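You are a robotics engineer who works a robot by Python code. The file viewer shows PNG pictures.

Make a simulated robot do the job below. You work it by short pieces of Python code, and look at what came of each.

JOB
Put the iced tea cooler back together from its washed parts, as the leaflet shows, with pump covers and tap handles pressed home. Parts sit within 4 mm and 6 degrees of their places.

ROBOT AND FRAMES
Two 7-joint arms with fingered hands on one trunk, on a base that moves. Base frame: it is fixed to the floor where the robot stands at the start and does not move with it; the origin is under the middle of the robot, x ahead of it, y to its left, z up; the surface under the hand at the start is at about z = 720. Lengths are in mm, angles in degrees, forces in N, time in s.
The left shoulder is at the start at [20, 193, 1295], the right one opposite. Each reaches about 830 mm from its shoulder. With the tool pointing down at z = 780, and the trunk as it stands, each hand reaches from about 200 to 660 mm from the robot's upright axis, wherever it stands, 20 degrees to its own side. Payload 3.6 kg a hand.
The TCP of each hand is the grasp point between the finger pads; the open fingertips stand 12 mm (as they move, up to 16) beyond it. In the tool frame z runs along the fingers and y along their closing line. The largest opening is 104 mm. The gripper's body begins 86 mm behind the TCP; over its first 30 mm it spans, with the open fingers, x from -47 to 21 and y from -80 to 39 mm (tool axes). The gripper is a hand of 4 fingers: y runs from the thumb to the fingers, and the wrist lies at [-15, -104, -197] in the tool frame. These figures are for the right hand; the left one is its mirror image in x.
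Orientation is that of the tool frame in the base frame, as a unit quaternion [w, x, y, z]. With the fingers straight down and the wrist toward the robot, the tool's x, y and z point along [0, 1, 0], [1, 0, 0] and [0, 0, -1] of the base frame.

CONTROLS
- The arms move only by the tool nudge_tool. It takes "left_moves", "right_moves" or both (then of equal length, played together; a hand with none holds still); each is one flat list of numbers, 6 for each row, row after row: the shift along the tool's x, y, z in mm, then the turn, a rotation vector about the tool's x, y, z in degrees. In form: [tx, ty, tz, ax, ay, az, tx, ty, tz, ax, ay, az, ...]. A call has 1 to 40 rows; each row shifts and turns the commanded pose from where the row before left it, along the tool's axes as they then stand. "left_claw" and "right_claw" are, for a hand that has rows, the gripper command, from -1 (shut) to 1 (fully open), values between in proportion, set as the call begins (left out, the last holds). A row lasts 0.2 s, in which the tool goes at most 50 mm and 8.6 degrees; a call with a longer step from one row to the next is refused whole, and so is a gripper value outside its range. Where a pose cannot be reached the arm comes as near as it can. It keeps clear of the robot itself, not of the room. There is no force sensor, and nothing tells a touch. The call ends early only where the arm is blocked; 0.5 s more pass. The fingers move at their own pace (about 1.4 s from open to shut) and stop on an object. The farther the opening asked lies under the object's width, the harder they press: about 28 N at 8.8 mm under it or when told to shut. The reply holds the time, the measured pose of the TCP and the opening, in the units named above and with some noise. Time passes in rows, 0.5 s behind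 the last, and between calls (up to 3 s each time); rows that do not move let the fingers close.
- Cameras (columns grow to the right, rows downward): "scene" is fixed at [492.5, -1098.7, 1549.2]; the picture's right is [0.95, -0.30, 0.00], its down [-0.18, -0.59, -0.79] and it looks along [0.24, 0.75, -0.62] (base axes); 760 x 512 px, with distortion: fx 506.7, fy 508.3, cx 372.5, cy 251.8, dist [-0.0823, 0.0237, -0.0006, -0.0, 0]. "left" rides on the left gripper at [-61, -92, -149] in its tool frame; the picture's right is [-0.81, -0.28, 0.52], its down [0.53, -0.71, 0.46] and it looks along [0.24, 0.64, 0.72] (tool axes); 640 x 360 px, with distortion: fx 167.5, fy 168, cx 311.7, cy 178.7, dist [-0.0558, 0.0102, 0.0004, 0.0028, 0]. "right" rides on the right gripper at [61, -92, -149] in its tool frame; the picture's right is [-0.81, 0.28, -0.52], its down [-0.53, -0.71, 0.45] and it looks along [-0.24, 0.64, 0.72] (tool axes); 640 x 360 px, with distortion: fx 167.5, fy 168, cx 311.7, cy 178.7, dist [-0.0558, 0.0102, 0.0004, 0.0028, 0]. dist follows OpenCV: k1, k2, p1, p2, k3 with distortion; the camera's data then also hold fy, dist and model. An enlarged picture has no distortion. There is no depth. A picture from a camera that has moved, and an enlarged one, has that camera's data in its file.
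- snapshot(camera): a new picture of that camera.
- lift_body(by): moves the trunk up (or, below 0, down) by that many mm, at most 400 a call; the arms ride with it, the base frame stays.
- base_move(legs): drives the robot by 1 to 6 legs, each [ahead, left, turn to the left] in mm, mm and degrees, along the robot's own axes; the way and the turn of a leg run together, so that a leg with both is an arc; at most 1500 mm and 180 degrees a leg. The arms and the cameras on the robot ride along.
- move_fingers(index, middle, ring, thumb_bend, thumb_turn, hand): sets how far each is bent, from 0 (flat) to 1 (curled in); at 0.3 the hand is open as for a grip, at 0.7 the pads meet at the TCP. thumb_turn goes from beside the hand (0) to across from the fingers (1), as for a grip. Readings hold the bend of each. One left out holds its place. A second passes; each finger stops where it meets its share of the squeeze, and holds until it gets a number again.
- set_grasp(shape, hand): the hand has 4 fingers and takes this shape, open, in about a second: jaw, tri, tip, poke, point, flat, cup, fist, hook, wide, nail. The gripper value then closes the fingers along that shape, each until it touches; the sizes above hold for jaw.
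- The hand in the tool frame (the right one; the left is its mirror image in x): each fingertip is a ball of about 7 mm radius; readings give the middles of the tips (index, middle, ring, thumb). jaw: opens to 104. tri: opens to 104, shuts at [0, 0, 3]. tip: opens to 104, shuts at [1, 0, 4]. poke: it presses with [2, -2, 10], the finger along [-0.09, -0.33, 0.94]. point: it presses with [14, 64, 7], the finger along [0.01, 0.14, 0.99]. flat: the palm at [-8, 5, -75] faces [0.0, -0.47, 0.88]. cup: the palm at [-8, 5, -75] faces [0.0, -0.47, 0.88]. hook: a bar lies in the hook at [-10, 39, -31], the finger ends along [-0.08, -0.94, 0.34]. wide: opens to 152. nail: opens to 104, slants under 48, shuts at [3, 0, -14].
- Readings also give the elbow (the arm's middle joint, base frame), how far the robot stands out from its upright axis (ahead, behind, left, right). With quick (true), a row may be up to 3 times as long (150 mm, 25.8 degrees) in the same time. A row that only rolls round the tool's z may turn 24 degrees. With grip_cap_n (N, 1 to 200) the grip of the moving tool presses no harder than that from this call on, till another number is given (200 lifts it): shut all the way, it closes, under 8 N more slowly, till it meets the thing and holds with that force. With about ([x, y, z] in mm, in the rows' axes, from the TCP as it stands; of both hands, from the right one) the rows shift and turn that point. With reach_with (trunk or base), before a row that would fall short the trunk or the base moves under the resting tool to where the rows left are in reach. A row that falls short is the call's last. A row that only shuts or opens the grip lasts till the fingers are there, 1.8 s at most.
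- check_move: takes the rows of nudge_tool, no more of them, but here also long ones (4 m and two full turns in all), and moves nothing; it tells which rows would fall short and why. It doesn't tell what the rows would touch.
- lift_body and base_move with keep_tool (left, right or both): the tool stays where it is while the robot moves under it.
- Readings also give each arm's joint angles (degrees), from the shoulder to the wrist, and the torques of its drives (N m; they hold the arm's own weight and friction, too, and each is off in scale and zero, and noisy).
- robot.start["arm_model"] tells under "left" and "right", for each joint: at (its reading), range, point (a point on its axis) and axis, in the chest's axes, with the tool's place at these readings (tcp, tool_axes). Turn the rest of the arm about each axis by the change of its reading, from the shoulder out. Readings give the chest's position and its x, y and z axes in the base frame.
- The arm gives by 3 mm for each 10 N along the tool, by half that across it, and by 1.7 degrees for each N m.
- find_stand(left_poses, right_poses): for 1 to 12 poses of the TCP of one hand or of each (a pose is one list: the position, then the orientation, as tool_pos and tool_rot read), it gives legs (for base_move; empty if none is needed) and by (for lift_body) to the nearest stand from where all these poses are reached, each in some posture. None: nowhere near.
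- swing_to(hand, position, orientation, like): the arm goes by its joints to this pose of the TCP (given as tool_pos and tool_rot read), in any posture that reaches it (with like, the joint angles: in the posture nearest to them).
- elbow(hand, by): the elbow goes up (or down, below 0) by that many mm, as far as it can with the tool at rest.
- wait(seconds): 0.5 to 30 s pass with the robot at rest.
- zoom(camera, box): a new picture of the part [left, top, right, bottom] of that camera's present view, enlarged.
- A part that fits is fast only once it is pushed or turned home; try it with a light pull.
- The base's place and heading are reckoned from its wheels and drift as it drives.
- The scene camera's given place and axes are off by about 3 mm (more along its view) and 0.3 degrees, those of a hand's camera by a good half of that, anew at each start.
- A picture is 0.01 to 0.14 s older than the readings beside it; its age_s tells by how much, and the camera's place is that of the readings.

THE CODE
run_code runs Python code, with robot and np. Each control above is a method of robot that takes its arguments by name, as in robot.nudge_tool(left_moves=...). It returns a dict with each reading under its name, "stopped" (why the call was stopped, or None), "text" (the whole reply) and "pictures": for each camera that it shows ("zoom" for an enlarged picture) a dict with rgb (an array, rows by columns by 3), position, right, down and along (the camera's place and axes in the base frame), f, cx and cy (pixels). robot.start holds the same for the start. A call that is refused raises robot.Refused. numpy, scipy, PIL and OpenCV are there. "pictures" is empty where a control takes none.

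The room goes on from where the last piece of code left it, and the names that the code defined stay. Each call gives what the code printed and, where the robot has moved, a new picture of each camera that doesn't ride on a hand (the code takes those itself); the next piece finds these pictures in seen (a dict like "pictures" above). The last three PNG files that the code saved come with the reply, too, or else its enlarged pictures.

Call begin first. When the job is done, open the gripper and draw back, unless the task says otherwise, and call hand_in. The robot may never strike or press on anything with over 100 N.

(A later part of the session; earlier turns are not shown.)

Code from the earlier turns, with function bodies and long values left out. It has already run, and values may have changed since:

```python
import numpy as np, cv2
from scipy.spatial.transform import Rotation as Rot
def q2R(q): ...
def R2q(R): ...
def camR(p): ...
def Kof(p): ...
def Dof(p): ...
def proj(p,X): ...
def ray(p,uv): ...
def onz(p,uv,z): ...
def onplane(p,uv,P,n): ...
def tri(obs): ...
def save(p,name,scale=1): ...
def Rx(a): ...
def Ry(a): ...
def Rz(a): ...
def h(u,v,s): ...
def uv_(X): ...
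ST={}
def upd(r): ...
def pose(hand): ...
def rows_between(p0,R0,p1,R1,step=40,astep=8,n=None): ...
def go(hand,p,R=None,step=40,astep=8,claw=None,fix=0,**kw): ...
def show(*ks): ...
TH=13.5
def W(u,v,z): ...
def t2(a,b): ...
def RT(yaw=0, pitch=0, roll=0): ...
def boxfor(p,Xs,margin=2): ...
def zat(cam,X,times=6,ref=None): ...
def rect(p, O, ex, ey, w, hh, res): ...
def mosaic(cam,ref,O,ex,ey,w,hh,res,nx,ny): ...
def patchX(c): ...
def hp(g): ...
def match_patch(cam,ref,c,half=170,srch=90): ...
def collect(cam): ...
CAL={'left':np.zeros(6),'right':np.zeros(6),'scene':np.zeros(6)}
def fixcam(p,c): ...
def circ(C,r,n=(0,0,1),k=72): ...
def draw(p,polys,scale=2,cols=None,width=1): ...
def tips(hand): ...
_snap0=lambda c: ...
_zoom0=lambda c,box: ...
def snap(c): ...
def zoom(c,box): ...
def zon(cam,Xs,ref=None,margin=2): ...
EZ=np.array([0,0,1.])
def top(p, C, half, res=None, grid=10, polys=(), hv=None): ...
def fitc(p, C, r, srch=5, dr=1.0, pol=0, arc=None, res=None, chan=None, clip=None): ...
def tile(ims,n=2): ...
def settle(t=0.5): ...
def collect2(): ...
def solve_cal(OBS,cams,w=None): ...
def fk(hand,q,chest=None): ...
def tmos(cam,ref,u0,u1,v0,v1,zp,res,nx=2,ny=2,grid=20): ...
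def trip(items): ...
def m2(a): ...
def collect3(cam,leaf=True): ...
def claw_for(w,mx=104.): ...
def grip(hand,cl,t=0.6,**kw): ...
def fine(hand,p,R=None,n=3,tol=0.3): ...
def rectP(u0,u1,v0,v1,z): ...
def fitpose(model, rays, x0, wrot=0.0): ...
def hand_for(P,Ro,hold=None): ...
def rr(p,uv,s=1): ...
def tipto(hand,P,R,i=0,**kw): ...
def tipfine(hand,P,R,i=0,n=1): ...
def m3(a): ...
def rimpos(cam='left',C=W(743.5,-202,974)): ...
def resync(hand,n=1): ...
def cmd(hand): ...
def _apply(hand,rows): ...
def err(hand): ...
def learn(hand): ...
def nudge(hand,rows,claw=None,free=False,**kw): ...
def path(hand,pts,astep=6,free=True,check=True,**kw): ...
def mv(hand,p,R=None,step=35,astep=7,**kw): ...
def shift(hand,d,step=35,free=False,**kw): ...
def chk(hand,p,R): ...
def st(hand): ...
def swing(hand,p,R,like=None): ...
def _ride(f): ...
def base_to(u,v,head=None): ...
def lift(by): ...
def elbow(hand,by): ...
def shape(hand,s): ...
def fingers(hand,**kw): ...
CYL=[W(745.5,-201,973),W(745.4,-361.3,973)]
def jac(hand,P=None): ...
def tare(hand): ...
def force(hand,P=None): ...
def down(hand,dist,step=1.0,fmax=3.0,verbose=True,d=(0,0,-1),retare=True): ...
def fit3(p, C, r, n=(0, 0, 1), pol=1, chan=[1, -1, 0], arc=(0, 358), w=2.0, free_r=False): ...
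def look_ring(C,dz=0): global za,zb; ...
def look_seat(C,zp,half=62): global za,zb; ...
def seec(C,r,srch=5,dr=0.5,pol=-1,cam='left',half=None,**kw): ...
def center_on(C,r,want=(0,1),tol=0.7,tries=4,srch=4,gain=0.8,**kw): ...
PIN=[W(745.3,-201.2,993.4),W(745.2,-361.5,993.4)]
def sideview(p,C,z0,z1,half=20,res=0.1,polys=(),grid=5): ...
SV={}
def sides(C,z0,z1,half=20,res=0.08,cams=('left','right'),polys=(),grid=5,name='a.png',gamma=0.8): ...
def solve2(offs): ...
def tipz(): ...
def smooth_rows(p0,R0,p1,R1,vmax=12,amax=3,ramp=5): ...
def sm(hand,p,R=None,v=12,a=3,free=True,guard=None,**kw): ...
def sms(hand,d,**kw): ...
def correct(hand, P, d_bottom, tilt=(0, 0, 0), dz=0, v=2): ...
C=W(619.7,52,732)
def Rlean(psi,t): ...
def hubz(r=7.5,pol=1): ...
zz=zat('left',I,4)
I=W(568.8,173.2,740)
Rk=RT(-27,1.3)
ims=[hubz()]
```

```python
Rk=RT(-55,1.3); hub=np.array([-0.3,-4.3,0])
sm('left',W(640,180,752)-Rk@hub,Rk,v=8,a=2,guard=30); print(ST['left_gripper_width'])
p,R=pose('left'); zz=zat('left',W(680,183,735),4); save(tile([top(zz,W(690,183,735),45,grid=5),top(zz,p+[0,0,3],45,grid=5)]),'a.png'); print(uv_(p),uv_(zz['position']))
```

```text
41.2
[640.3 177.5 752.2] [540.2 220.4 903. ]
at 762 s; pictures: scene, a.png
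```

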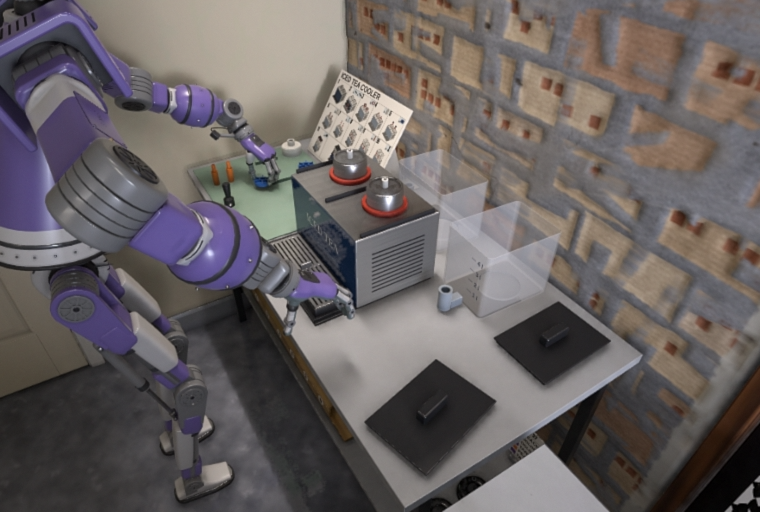

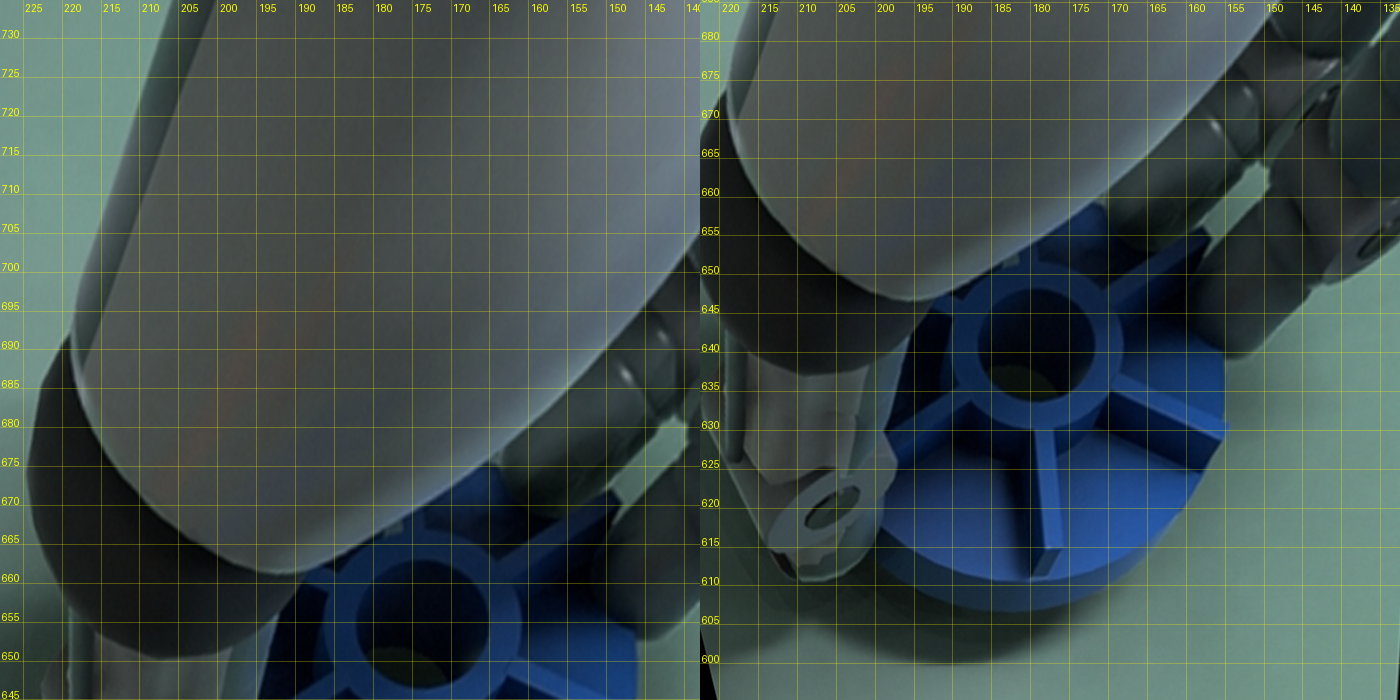

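```python
sms('left',W(75,4,0),v=8,guard=30); print(ST['left_gripper_width'])
p,R=pose('left'); zz=zat('left',W(695,183,740),4); save(tile([top(zz,W(695,183,735),45,grid=5),top(zz,np.r_[W(695,183,0)[:2],p[2]+3],45,grid=5)]),'a.png'); print(uv_(p),uv_(zz['position']))
```

```text
Traceback (most recent call last):
  File "code106", line 2, in <module>
    sms('left',W(75,4,0),v=8,guard=30); print(ST['left_gripper_width'])
    ~~~^^^^^^^^^^^^^^^^^^^^^^^^^^^^^^^
RuntimeError: left hand would fall short: row 8, 9, 10, 11, 12, 13 (row 8: the arm is stretched; short by 6.0 mm and 0.0 degrees; the last pose is in reach with the trunk moved by -100.0 mm; with reach_with the robot looks for a place from which the rows are in reach)
left fingertips at the last pose, as now bent (base frame): [[668.0, 320.0, 749.0], [679.0, 334.0, 749.0], [668.0, 365.0, 819.0], [628.0, 367.0, 749.0]]
at 762 s; pictures: scene
```

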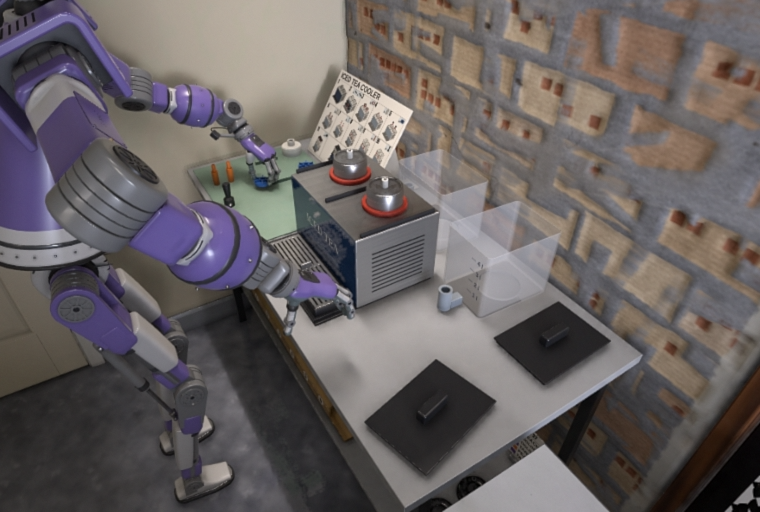

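```python
import inspect
st('left'); st('right')
import os; print(os.listdir('.'))
```

```text
left [640.3 177.5 752.2] err [-2.2  0.8  0.1] [0.1 0.2 0.2] w 41.2 q [ 42  38 -38  45  96 -52 -83] elb [ 343  225 1086]
right [ 477.4 -541.3  850. ] err [ 1.9 -1.5 -0.5] [-0.2 -0.2  0.4] w 103.9 q [ 30  89 -72 114  -2 -24  91] elb [ 207 -650 1264]
['now.json', '.link', 'r.png', 'lib3.py', '.new', 'a.png', 'lib4.py', '.mark', 'lib8.py', 'c.png', '.shown', 'lib6.py', 'l.png', 'lib.py', 'lib2.py', 'printed.txt', 'lib5.py', 'lib7.py', 'pics', 'b.png']
at 762 s; pictures: none, as the robot has not moved
```

```python
p=snap('left'); save(p['rgb'] if isinstance(p,dict) else p,'l.png')
sides(W(641,179.3,0),720,780,half=45,res=0.15,cams=('left','scene'))
```

```text
at 762 s; pictures: l.png, a.png
```

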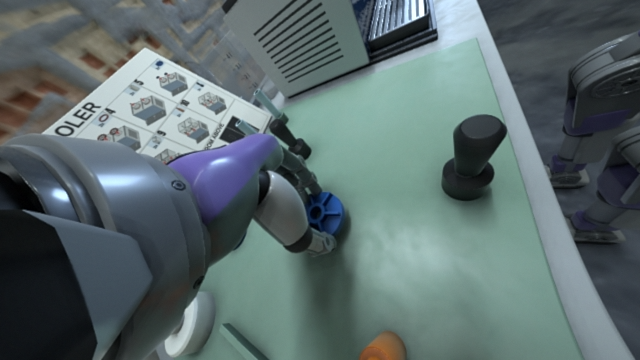

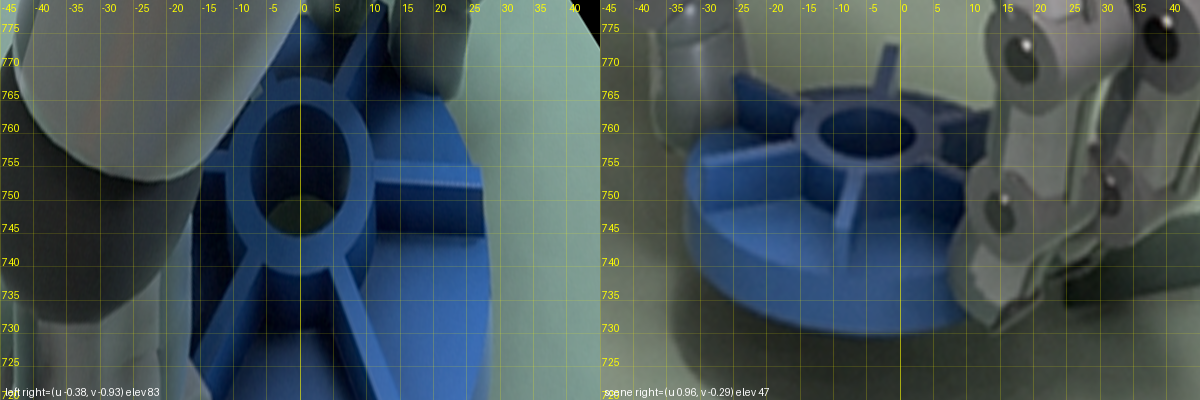

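```python
im0=hubz()
print(np.array(ST['left_fingertips']))
p0,R0=cmd('left')
for k in range(2):
    sm('left',p0+W(-30,-20,8),v=15,guard=37); print(ST['left_gripper_width'])
    sm('left',p0,v=15,guard=37); print(ST['left_gripper_width'])
settle(10)
im1=hubz()
print(np.array(ST['left_fingertips']))
save(tile([im0,im1],2),'a.png',1.5)
```

```text
41.2 hub in tool [ 1.3 -1.4 -3.5] 7.39 0.69
[[ -8.2  23.9   4.2]
 [  8.4  23.    3.8]
 [ 24.8  -3.9 -66.1]
 [ -0.3 -37.4   2.5]]
41.2
41.9
41.9
41.9
41.9 hub in tool [-0.1 -6.4 -3.6] 7.31 0.71
[[ -8.2  23.9   4.2]
 [  8.4  23.    3.8]
 [ 24.8  -3.9 -66.1]
 [ -0.3 -37.4   2.5]]
at 779 s; pictures: scene, a.png
```

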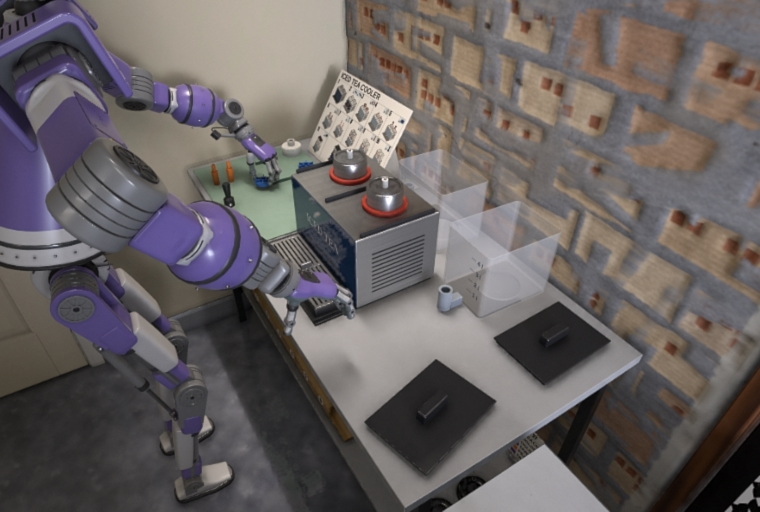

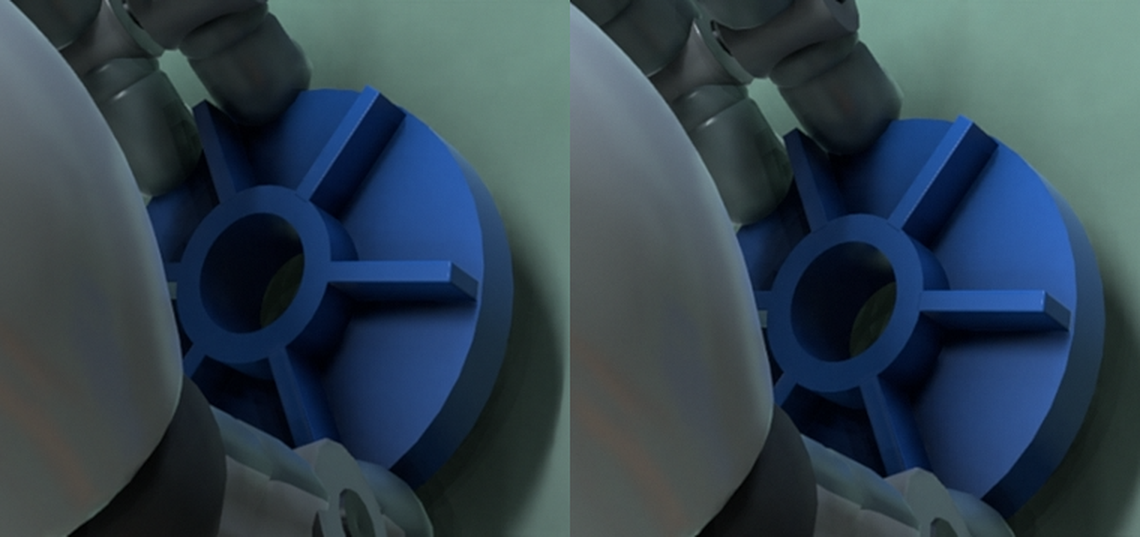

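```python
r=robot.snapshot(camera='left'); print([k for k in r.keys()][:12])
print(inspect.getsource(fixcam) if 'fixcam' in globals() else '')
print(CAL)
Rk2=RT(-38,1.3)
print(chk('left',W(640,177,1030),Rk2))
```

```text
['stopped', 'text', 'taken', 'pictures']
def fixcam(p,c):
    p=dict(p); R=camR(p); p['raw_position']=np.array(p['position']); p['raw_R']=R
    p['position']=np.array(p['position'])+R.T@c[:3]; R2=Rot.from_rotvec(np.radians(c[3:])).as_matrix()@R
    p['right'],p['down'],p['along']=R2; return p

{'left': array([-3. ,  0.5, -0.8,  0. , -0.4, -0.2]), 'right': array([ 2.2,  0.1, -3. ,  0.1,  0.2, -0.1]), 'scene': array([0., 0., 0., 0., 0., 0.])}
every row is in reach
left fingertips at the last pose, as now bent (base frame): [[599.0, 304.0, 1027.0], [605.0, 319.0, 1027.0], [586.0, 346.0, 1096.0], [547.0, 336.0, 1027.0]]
at 779 s; pictures: scene
```

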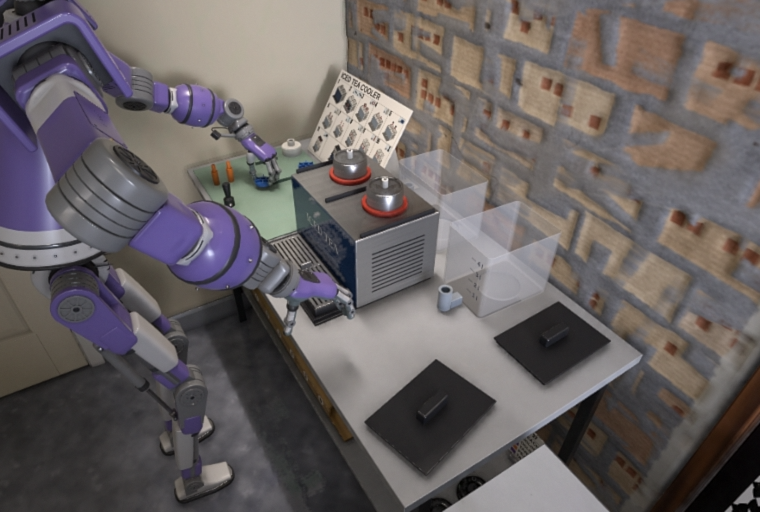

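```python
S0=robot.start
MOUNT={}
for h_ in ['left','right']:
    if h_ in S0['pictures']:
        pp=S0['pictures'][h_]; tp=np.array(S0[h_+'_tool_pos']); tR=q2R(S0[h_+'_tool_rot'])
        MOUNT[h_]=(tR.T@(np.array(pp['position'])-tp), camR(pp)@tR); print(h_,MOUNT[h_])
def toolof(pic):
    m=MOUNT[pic['cam']]; R=pic['raw_R'].T@m[1]; return pic['raw_position']-R@m[0],R
sm('left',W(640,170,1030),Rk2,v=14,guard=37); st('left')
sm('left',W(742,-199,1030),RT(-35,1.3),v=14,guard=37); st('left')
print(uv_(toolof(snap('left'))[0]))
C=W(*CYL[0],0)
sides(C,965,1045,half=40,res=0.14,cams=('left','scene'))
```

```text
left (array([ -61.5,  -90.9, -149.7]), array([[-0.8, -0.3,  0.5],
       [ 0.5, -0.7,  0.5],
       [ 0.2,  0.6,  0.7]]))
right (array([  60.3,  -91.1, -150.1]), array([[-0.8,  0.3, -0.5],
       [-0.5, -0.7,  0.5],
       [-0.2,  0.6,  0.7]]))
left [ 639.   169.5 1031.3] err [-0.9 -0.5  1.2] [-0.  -0.1 -0.2] w 41.9 q [ 48  69 -36 101  85 -59 -18] elb [ 287  332 1204]
Traceback (most recent call last):
  File "code114", line 10, in <module>
    sm('left',W(742,-199,1030),RT(-35,1.3),v=14,guard=37); st('left')
    ~~^^^^^^^^^^^^^^^^^^^^^^^^^^^^^^^^^^^^^^^^^^^^^^^^^^^
RuntimeError: grip width 36.6
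at 792 s; pictures: scene
```

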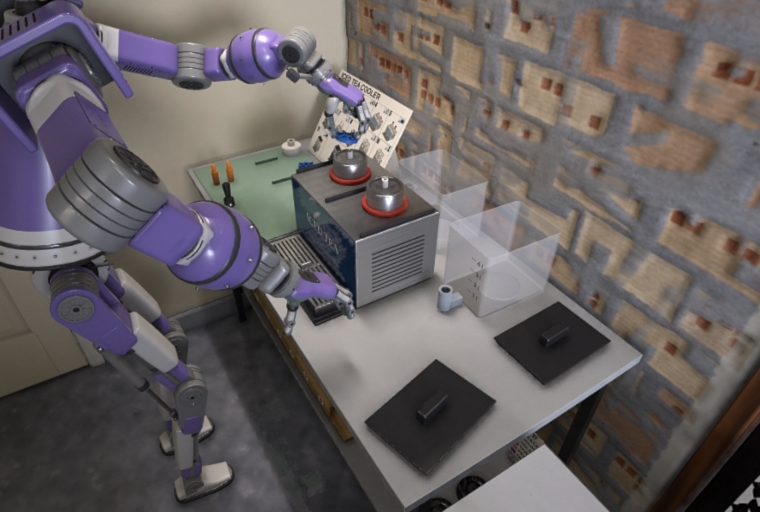

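```python
print(ST['left_fingertips']); st('left')
C=W(*CYL[0],0)
sides(C,965,1045,half=40,res=0.14,cams=('left','scene'))
save(SV['left'][0],'b.png',1.3)
```

```text
[[-9.5, 20.5, 3.4], [9.7, 22.9, 4.6], [24.8, -3.9, -66.1], [-1.3, -33.0, 2.7]]
left [ 742.3 -199.7 1029.6] err [ 0.3 -0.6 -0.4] [-0.2  0.1 -0.3] w 36.6 q [ 73  11 -57  77  44 -70  18] elb [ 471   83 1159]
Traceback (most recent call last):
  File "code115", line 2, in <module>
    C=W(*CYL[0],0)
TypeError: W() takes 3 positional arguments but 4 were given
at 792 s; pictures: none, as the robot has not moved
```

```python
print(CYL,PIN)
C=W(745.5,-201,0)
sides(C,965,1045,half=40,res=0.14,cams=('left','scene'))
save(SV['left'][0],'b.png',1.3)
```

```text
[array([771.8, -21.4, 973. ]), array([ 809.1, -177.3,  973. ])] [array([771.7, -21.7, 993.4]), array([ 809. , -177.5,  993.4])]
at 792 s; pictures: a.png, b.png
```

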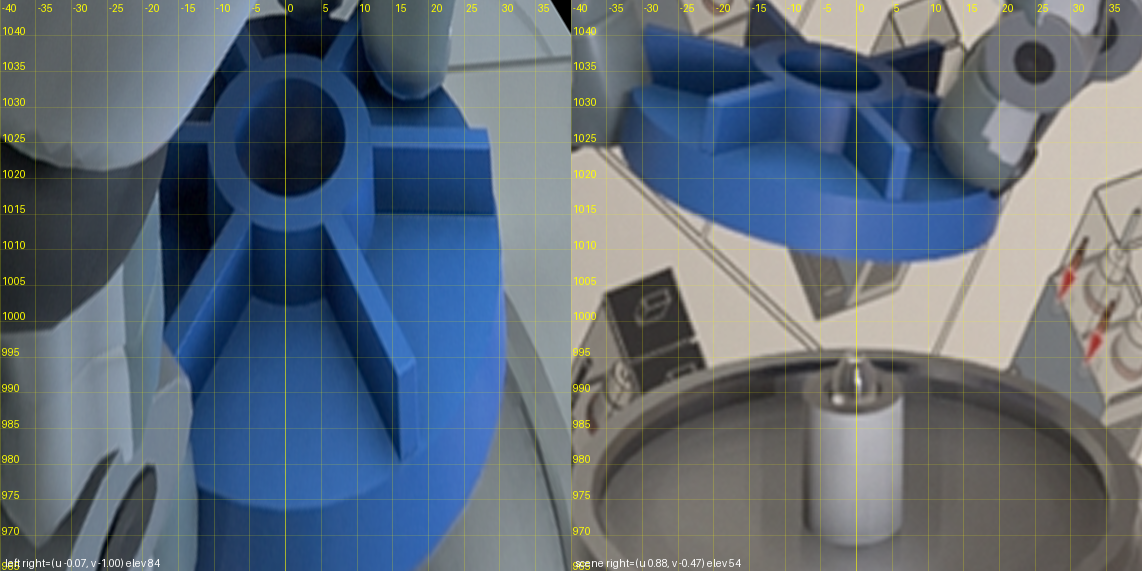

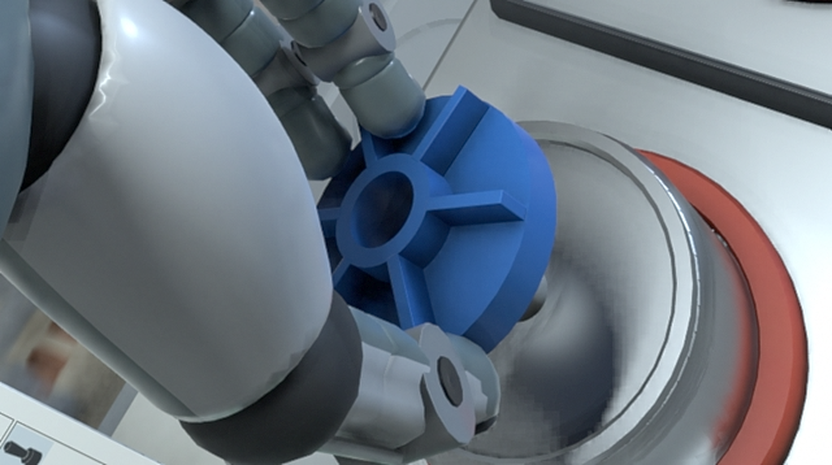

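```python
p,R=pose('left')
zl=zat('left',p+[0,0,-3],6); zs=zat('scene',p+[0,0,-10],6)
zs=zoom('scene',boxfor(snap('scene'),np.vstack([circ(p+[0,0,20],50),circ(p+[0,0,-60],50)])))
print(zl['rgb'].shape,zs['rgb'].shape)
save(zl,'a.png',2); save(zs,'b.png',1.5)
```

```text
(358, 640, 3) (511, 760, 3)
at 792 s; pictures: a.png, b.png
```

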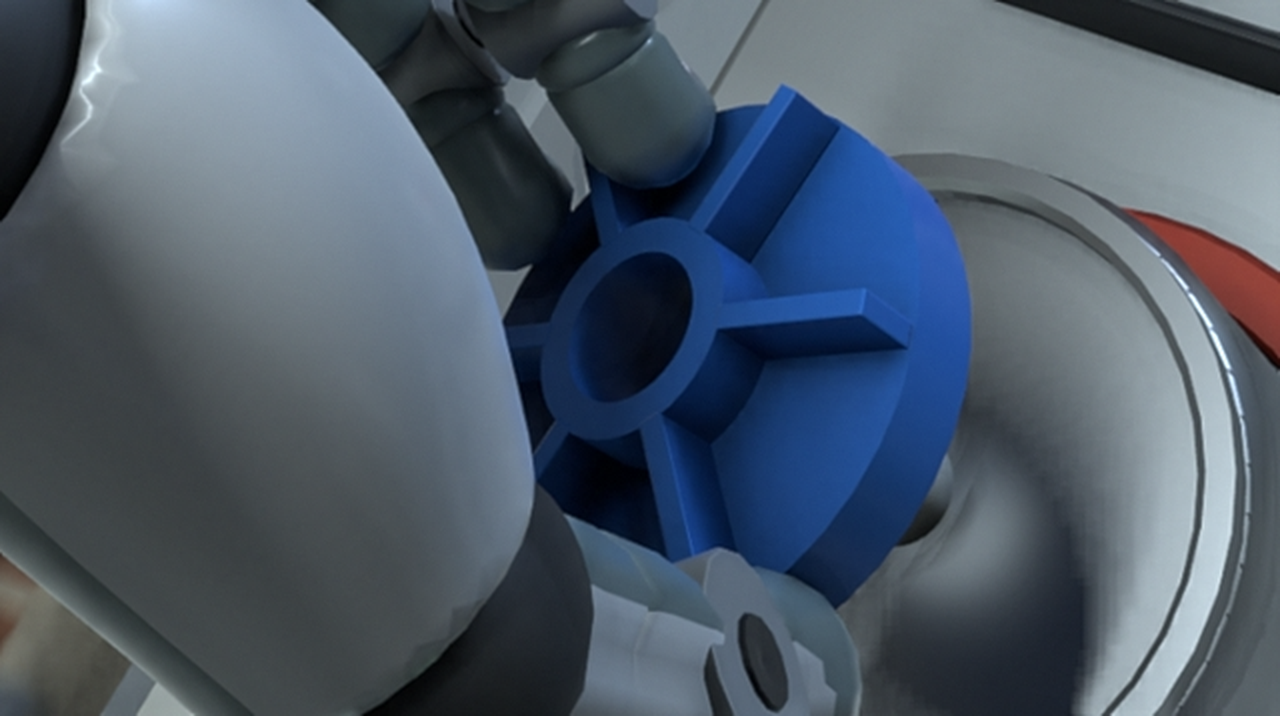

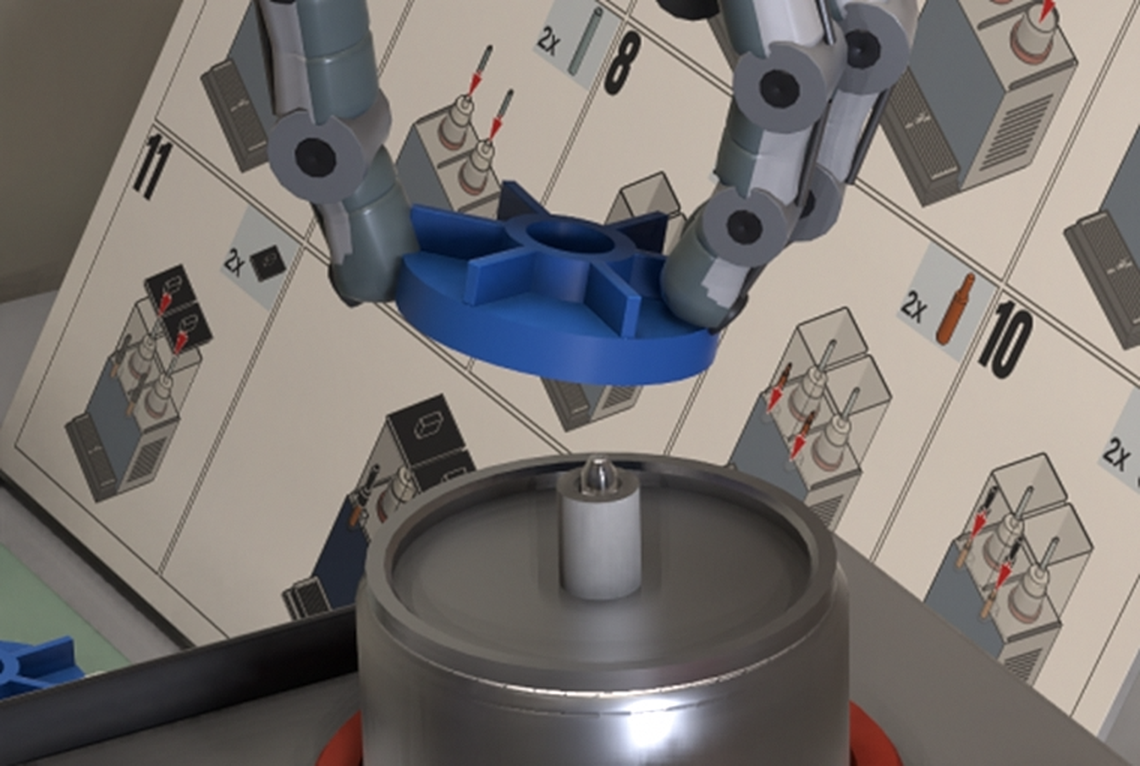

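```python
def pr(pic,xy,s):
    o,d=ray(pic,[(xy[0]+.5)/s-.5,(xy[1]+.5)/s-.5]); return (o,o+d*100)
def vane(a,r=26.5,z=0): return [r*np.cos(np.radians(a)),r*np.sin(np.radians(a)),z]
# scene only, left only and both
mL=[[0,0,0],vane(-95),vane(-155),vane(-95,z=-7),vane(-155,z=-7)]
rL=[pr(zl,q,2) for q in [(631,328),(788,89),(862,302),(832,122),(908,335)]]
mS=[[0,0,0],vane(145),vane(-155),vane(-95),vane(85),vane(25),vane(-155,z=-7),vane(-95,z=-7)]
rS=[pr(zs,q,1.5) for q in [(570,235),(412,206),(470,264),(634,298),(509,183),(663,213),(467,304),(628,336)]]
x0=np.r_[740,-197,1030,0,0,0.]
for m,r_ in [(mL,rL),(mS,rS),(mL+mS,rL+rS)]:
    x,e=fitpose(m,r_,x0); Ro=Rot.from_rotvec(np.radians(x[3:])).as_matrix(); print(np.round(x,1),round(e,2),'axis',np.round(Ro[:,2],3).tolist())
Ro=Rz(TH)@Ro; Hc=W(*x[:3]); ax=Ro[:,2]
polys=[circ(Hc,7.5,ax),circ(Hc,11,ax),circ(Hc-7*ax,27,ax),circ(Hc-15*ax,27,ax),circ(np.r_[PIN[0][:2],990],7),circ(np.r_[CYL[0][:2],973.5],35)]
save(draw(zl,polys,1.5),'a.png'); save(draw(zs,polys,1.5),'b.png')
```

```text
[ 741.5 -201.2 1031.1   -1.1   13.2   -1.2] 0.12 axis [0.228, 0.017, 0.974]
[ 740.9 -201.6 1036.2   -1.1   12.5   -0.9] 0.41 axis [0.216, 0.018, 0.976]
[ 740.6 -201.  1035.5    0.    12.3   -1.8] 1.51 axis [0.212, -0.004, 0.977]
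at 792 s; pictures: a.png, b.png
```

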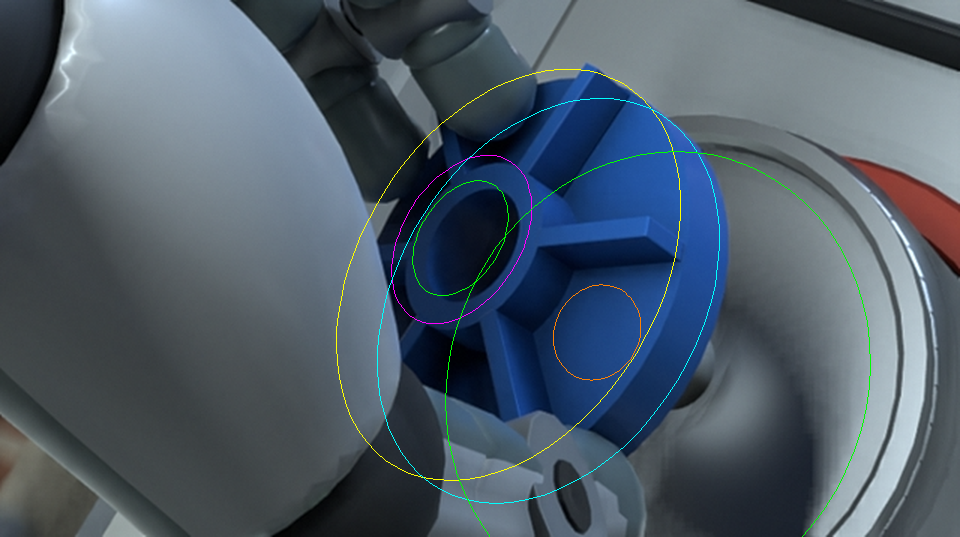

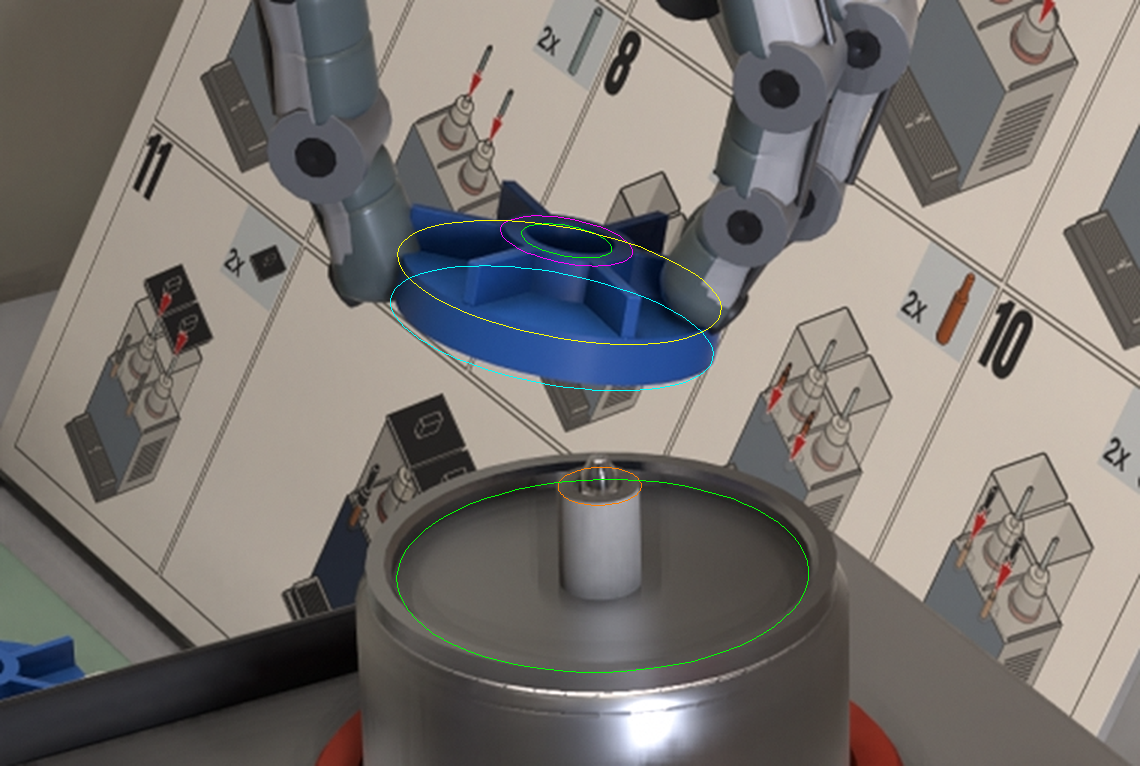

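```python
ax=Rz(TH)@np.array([0.222,0.015,0.975]); Hc=W(741.0,-201.4,1035.5); Bc=Hc-15*ax
T=np.r_[PIN[0][:2],0]; d=Bc-T; d[2]=0; print(uv_(Bc),uv_(d))
p,R=cmd('left'); D=Rot.from_rotvec(np.cross(ax,EZ)/np.linalg.norm(np.cross(ax,EZ))*np.arccos(ax@EZ/np.linalg.norm(ax))).as_matrix()
sm('left',Bc+D@(p-Bc)-d+[0,0,1001-Bc[2]],D@R,v=4,a=2,free=False); st('left'); print(ST['left_fingertips'])
def twoviews(P):
    global zl,zs
    zl=zat('left',P,6); zs=zat('scene',P,6*1.6 if False else 6)
    return zl,zs
P=np.r_[PIN[0][:2],1000]
zl=zat('left',P,5.5); zs=zoom('scene',boxfor(snap('scene'),np.vstack([circ(P+[0,0,30],45),circ(P+[0,0,-35],45)])))
save(zl,'a.png',2); save(zs,'b.png',1.5)
```

```text
[ 737.7 -201.6 1020.9] [-7.6 -0.4  0. ]
left [ 746.9 -197.4 1011.2] err [-0.7  1.4  0.3] [-0.   0.4 -0. ] w 35.3 q [ 67  14 -60  85  29 -62  23] elb [ 453  100 1132]
[[-9.5, 20.5, 3.4], [9.9, 23.0, 5.5], [24.8, -3.9, -66.1], [-0.9, -33.2, 3.1]]
at 795 s; pictures: scene, a.png, b.png
```

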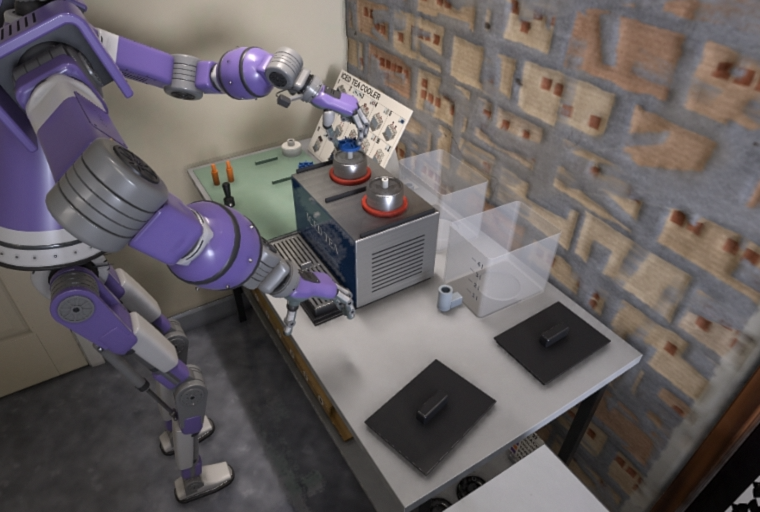

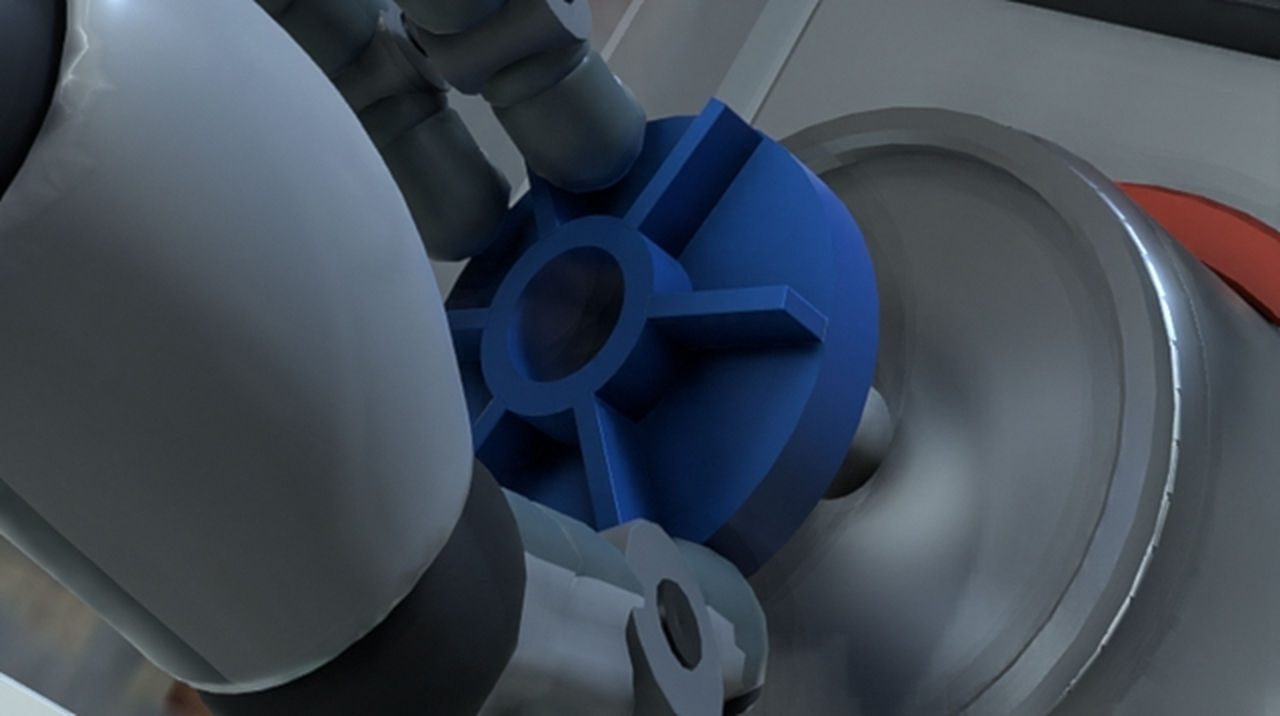

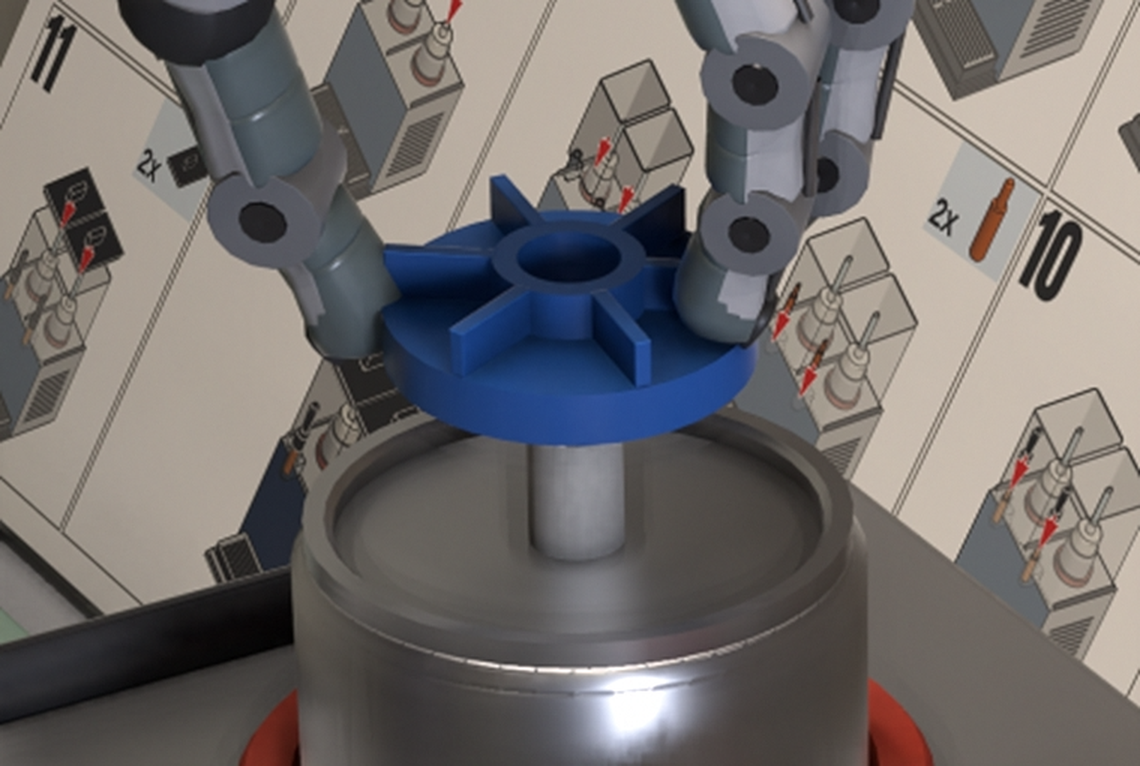

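```python
mS=[[0,0,0],vane(145),vane(-155),vane(-95),vane(85),vane(25),vane(-155,z=-7),vane(-95,z=-7)]
rS=[pr(zs,q,1.5) for q in [(569,256),(385,247),(455,332),(643,343),(498,176),(680,187),(456,373),(643,383)]]
x,e=fitpose(mS,rS,np.r_[745,-201,1016,0,0,0.]); print(np.round(x,1),e)
rL=[pr(zl,q,2) for q in [(568,314),(718,101),(786,297),(756,135),(825,330)]]
x,e=fitpose(mL,rL,np.r_[745,-201,1016,0,0,0.]); print(np.round(x,1),e)
sides(np.r_[PIN[0][:2],0],945,1025,half=45,res=0.12,cams=('left','scene'))
```

```text
[ 747.  -197.3 1014.5    2.6   -0.6   -1. ] 0.2847694757701902
[ 746.6 -200.8 1010.1    2.4   -1.    -1.1] 0.0718048126903792
at 795 s; pictures: a.png
```

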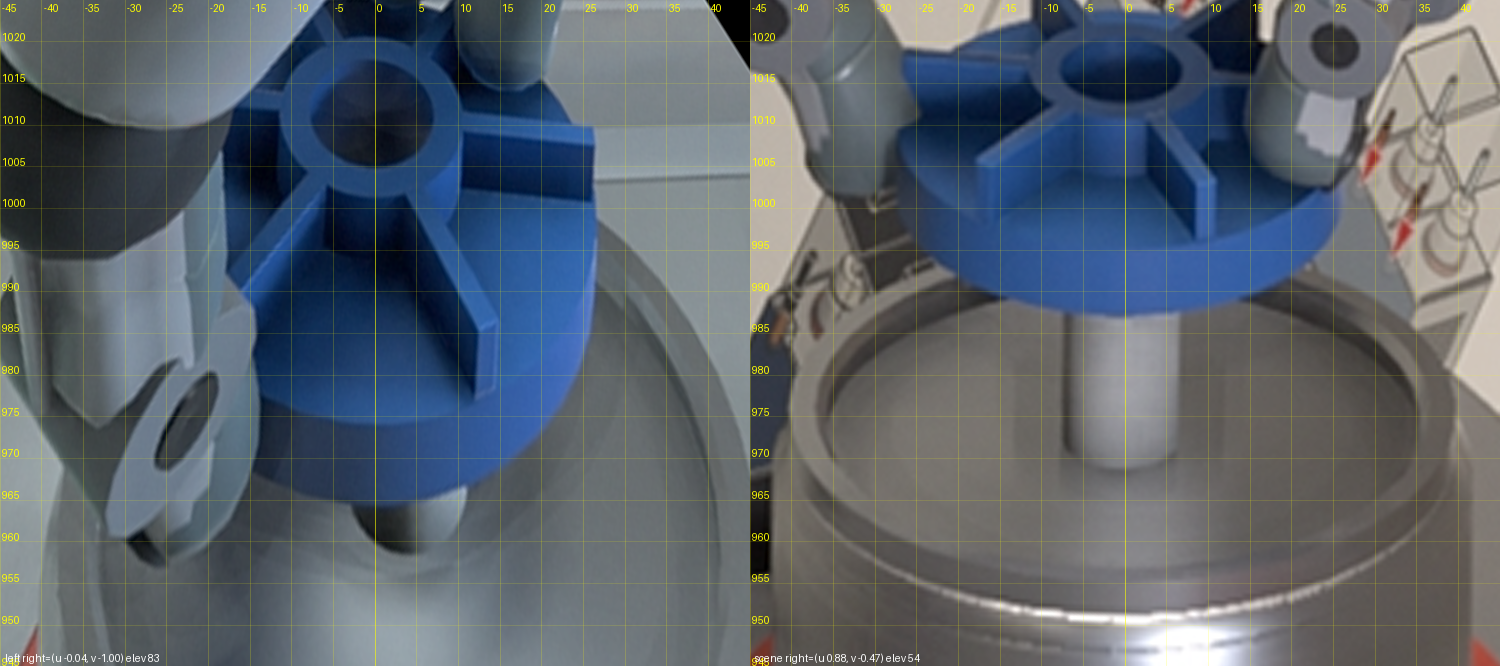

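```python
d=solve2({'left':-4.9,'scene':-0.2}); print(uv_(d))
correct('left',W(747.4,-196.5,999.5),d,tilt=W(-0.014,-0.044,0),dz=-4,v=2); st('left'); print(ST['left_fingertips'])
sides(np.r_[PIN[0][:2],0],945,1025,half=45,res=0.12,cams=('left','scene'))
```

```text
[2.3 4.8 0. ]
left [ 745.3 -203.3 1008.5] err [-0.  -0.2  1.5] [ 0.   0.2 -0. ] w 35.3 q [ 66  14 -59  85  29 -60  23] elb [ 449  101 1125]
[[-9.5, 20.5, 3.4], [9.9, 23.0, 5.5], [24.8, -3.9, -66.1], [-0.9, -33.2, 3.1]]
at 796 s; pictures: scene, a.png
```

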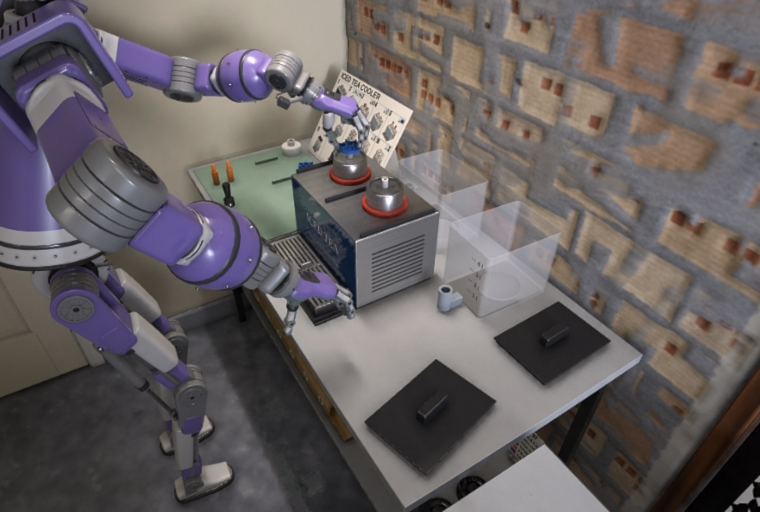

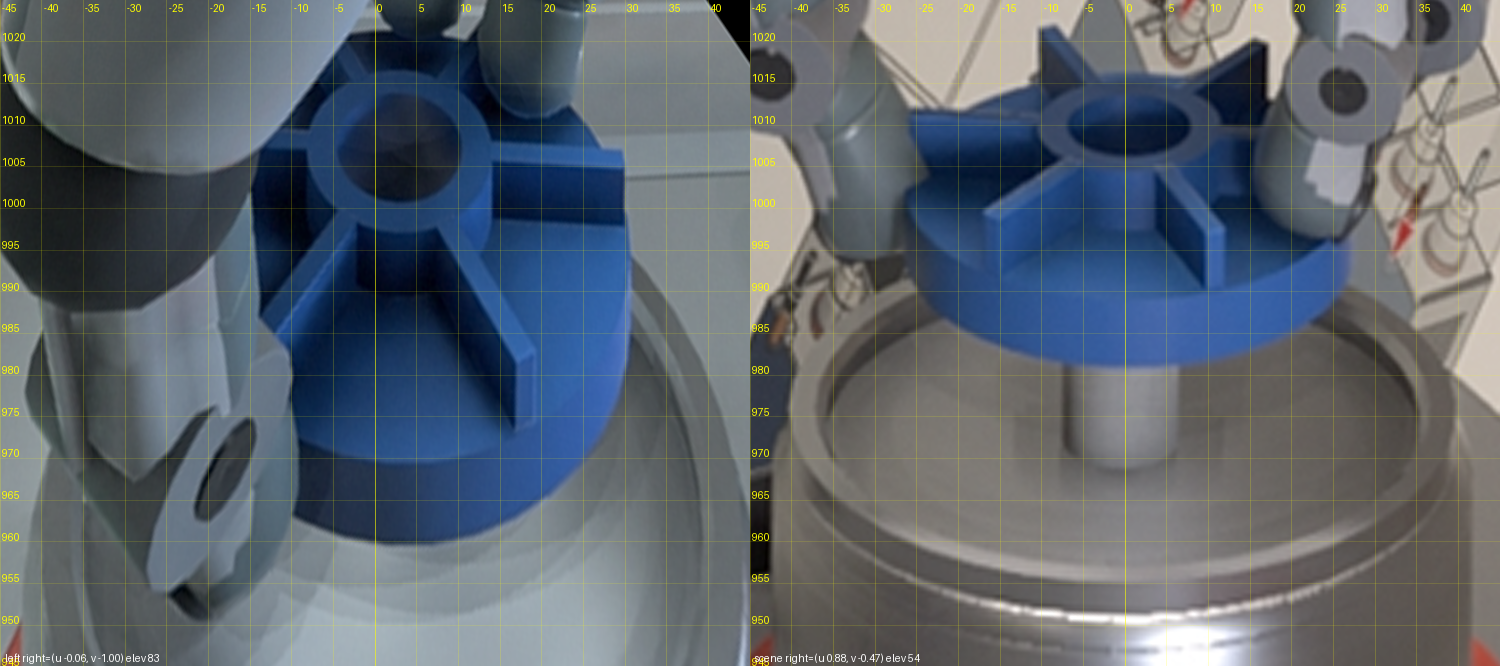

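```python
d=solve2({'left':0.8,'scene':1.0}); print(uv_(d))
shift('left',-d+[0,0,-3],step=1.5,check=False)
hit=down('left',6,1.0,fmax=2.0); print(hit,ST['left_gripper_width'],ST['left_fingertips'])
sides(np.r_[PIN[0][:2],0],945,1025,half=45,res=0.12,cams=('left','scene'))
```

```text
[ 0.7 -0.8  0. ]
  cmd z 1003.0 z 1004.4 err [-1.1 -0.2  1.4] F [ 0.4 -0.4 -0.5]
  cmd z 1002.0 z 1003.9 err [-1.  -1.4  1.9] F [ 0.6 -0.1 -0.1]
  cmd z 1001.0 z 1000.7 err [-0.9  0.4 -0.3] F [-0.2  0.  -0. ]
  cmd z 1000.0 z 999.9 err [-0.4  1.1 -0.1] F [-0.2 -0.3 -0. ]
  cmd z 999.0 z 999.8 err [-0.3  1.3  0.8] F [-0.1 -0.6 -0.4]
  cmd z 998.0 z 999.1 err [-0.6 -0.2  1.1] F [-0.5  2.2 -0. ]
False 31.0 [[-8.4, 22.0, 5.3], [8.7, 13.2, 2.0], [24.8, -3.9, -66.1], [1.0, -30.6, 2.3]]
at 801 s; pictures: scene, a.png
```

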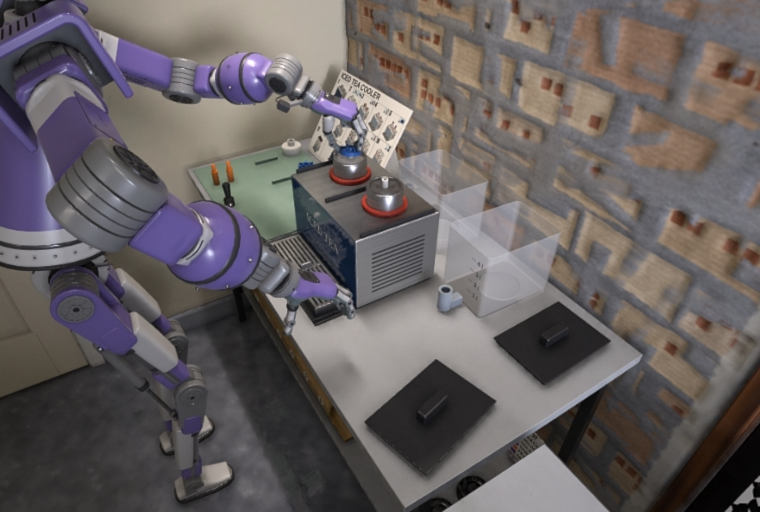

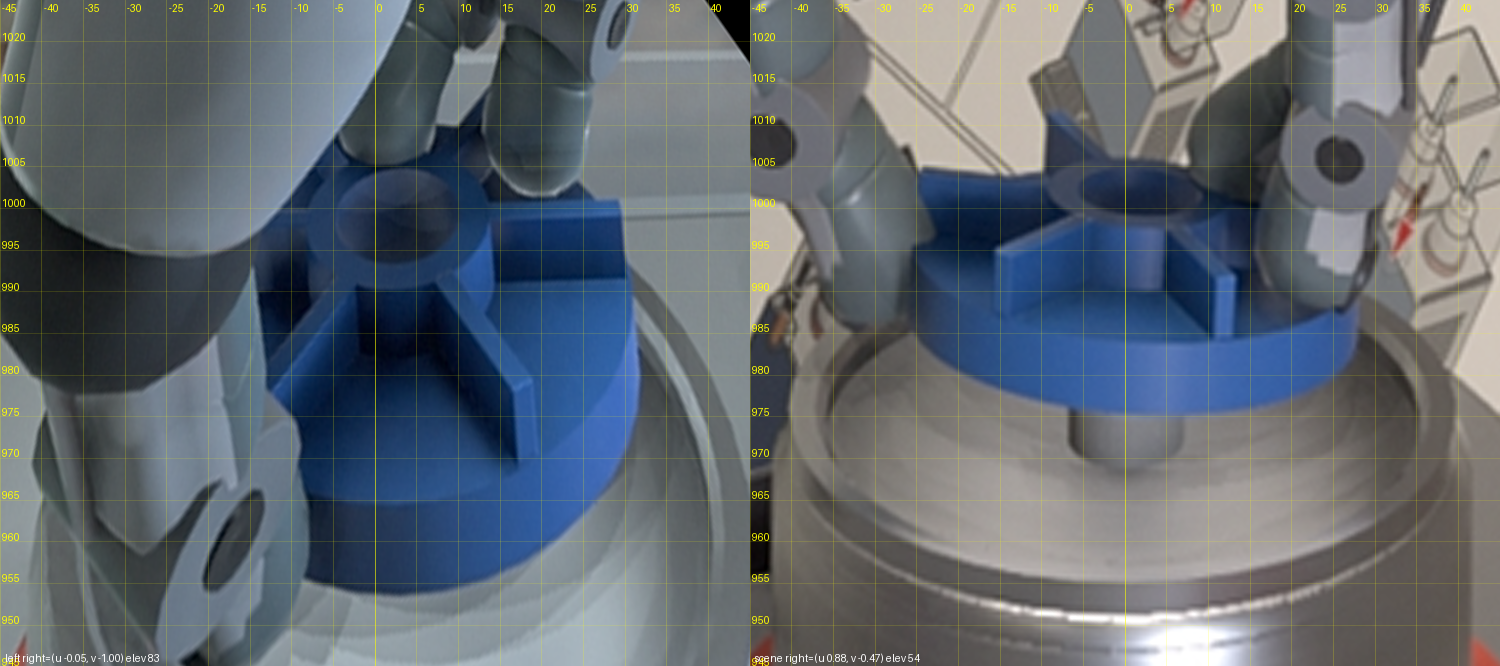

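```python
shift('left',W(-0.5,0.8,0),step=1,check=False)
hit=down('left',6,2.0,fmax=2.0,retare=False); print(hit,ST['left_gripper_width'],ST['left_fingertips'])
sides(np.r_[PIN[0][:2],0],945,1025,half=45,res=0.12,cams=('left','scene'))
```

```text
cmd z 996.0 z 997.7 err [-1.2  0.   1.7] F [ 1.   1.4 -0.2]
  cmd z 994.0 z 994.8 err [-1.2 -0.8  0.8] F [0.3 1.7 0.7]
  cmd z 992.0 z 994.3 err [-2.  -1.   2.3] F [0.8 2.6 3.5]
True 30.3 [[-9.4, 22.4, 5.3], [8.6, 13.0, 2.9], [24.8, -3.9, -66.1], [1.0, -30.6, 2.3]]
at 803 s; pictures: scene, a.png
```

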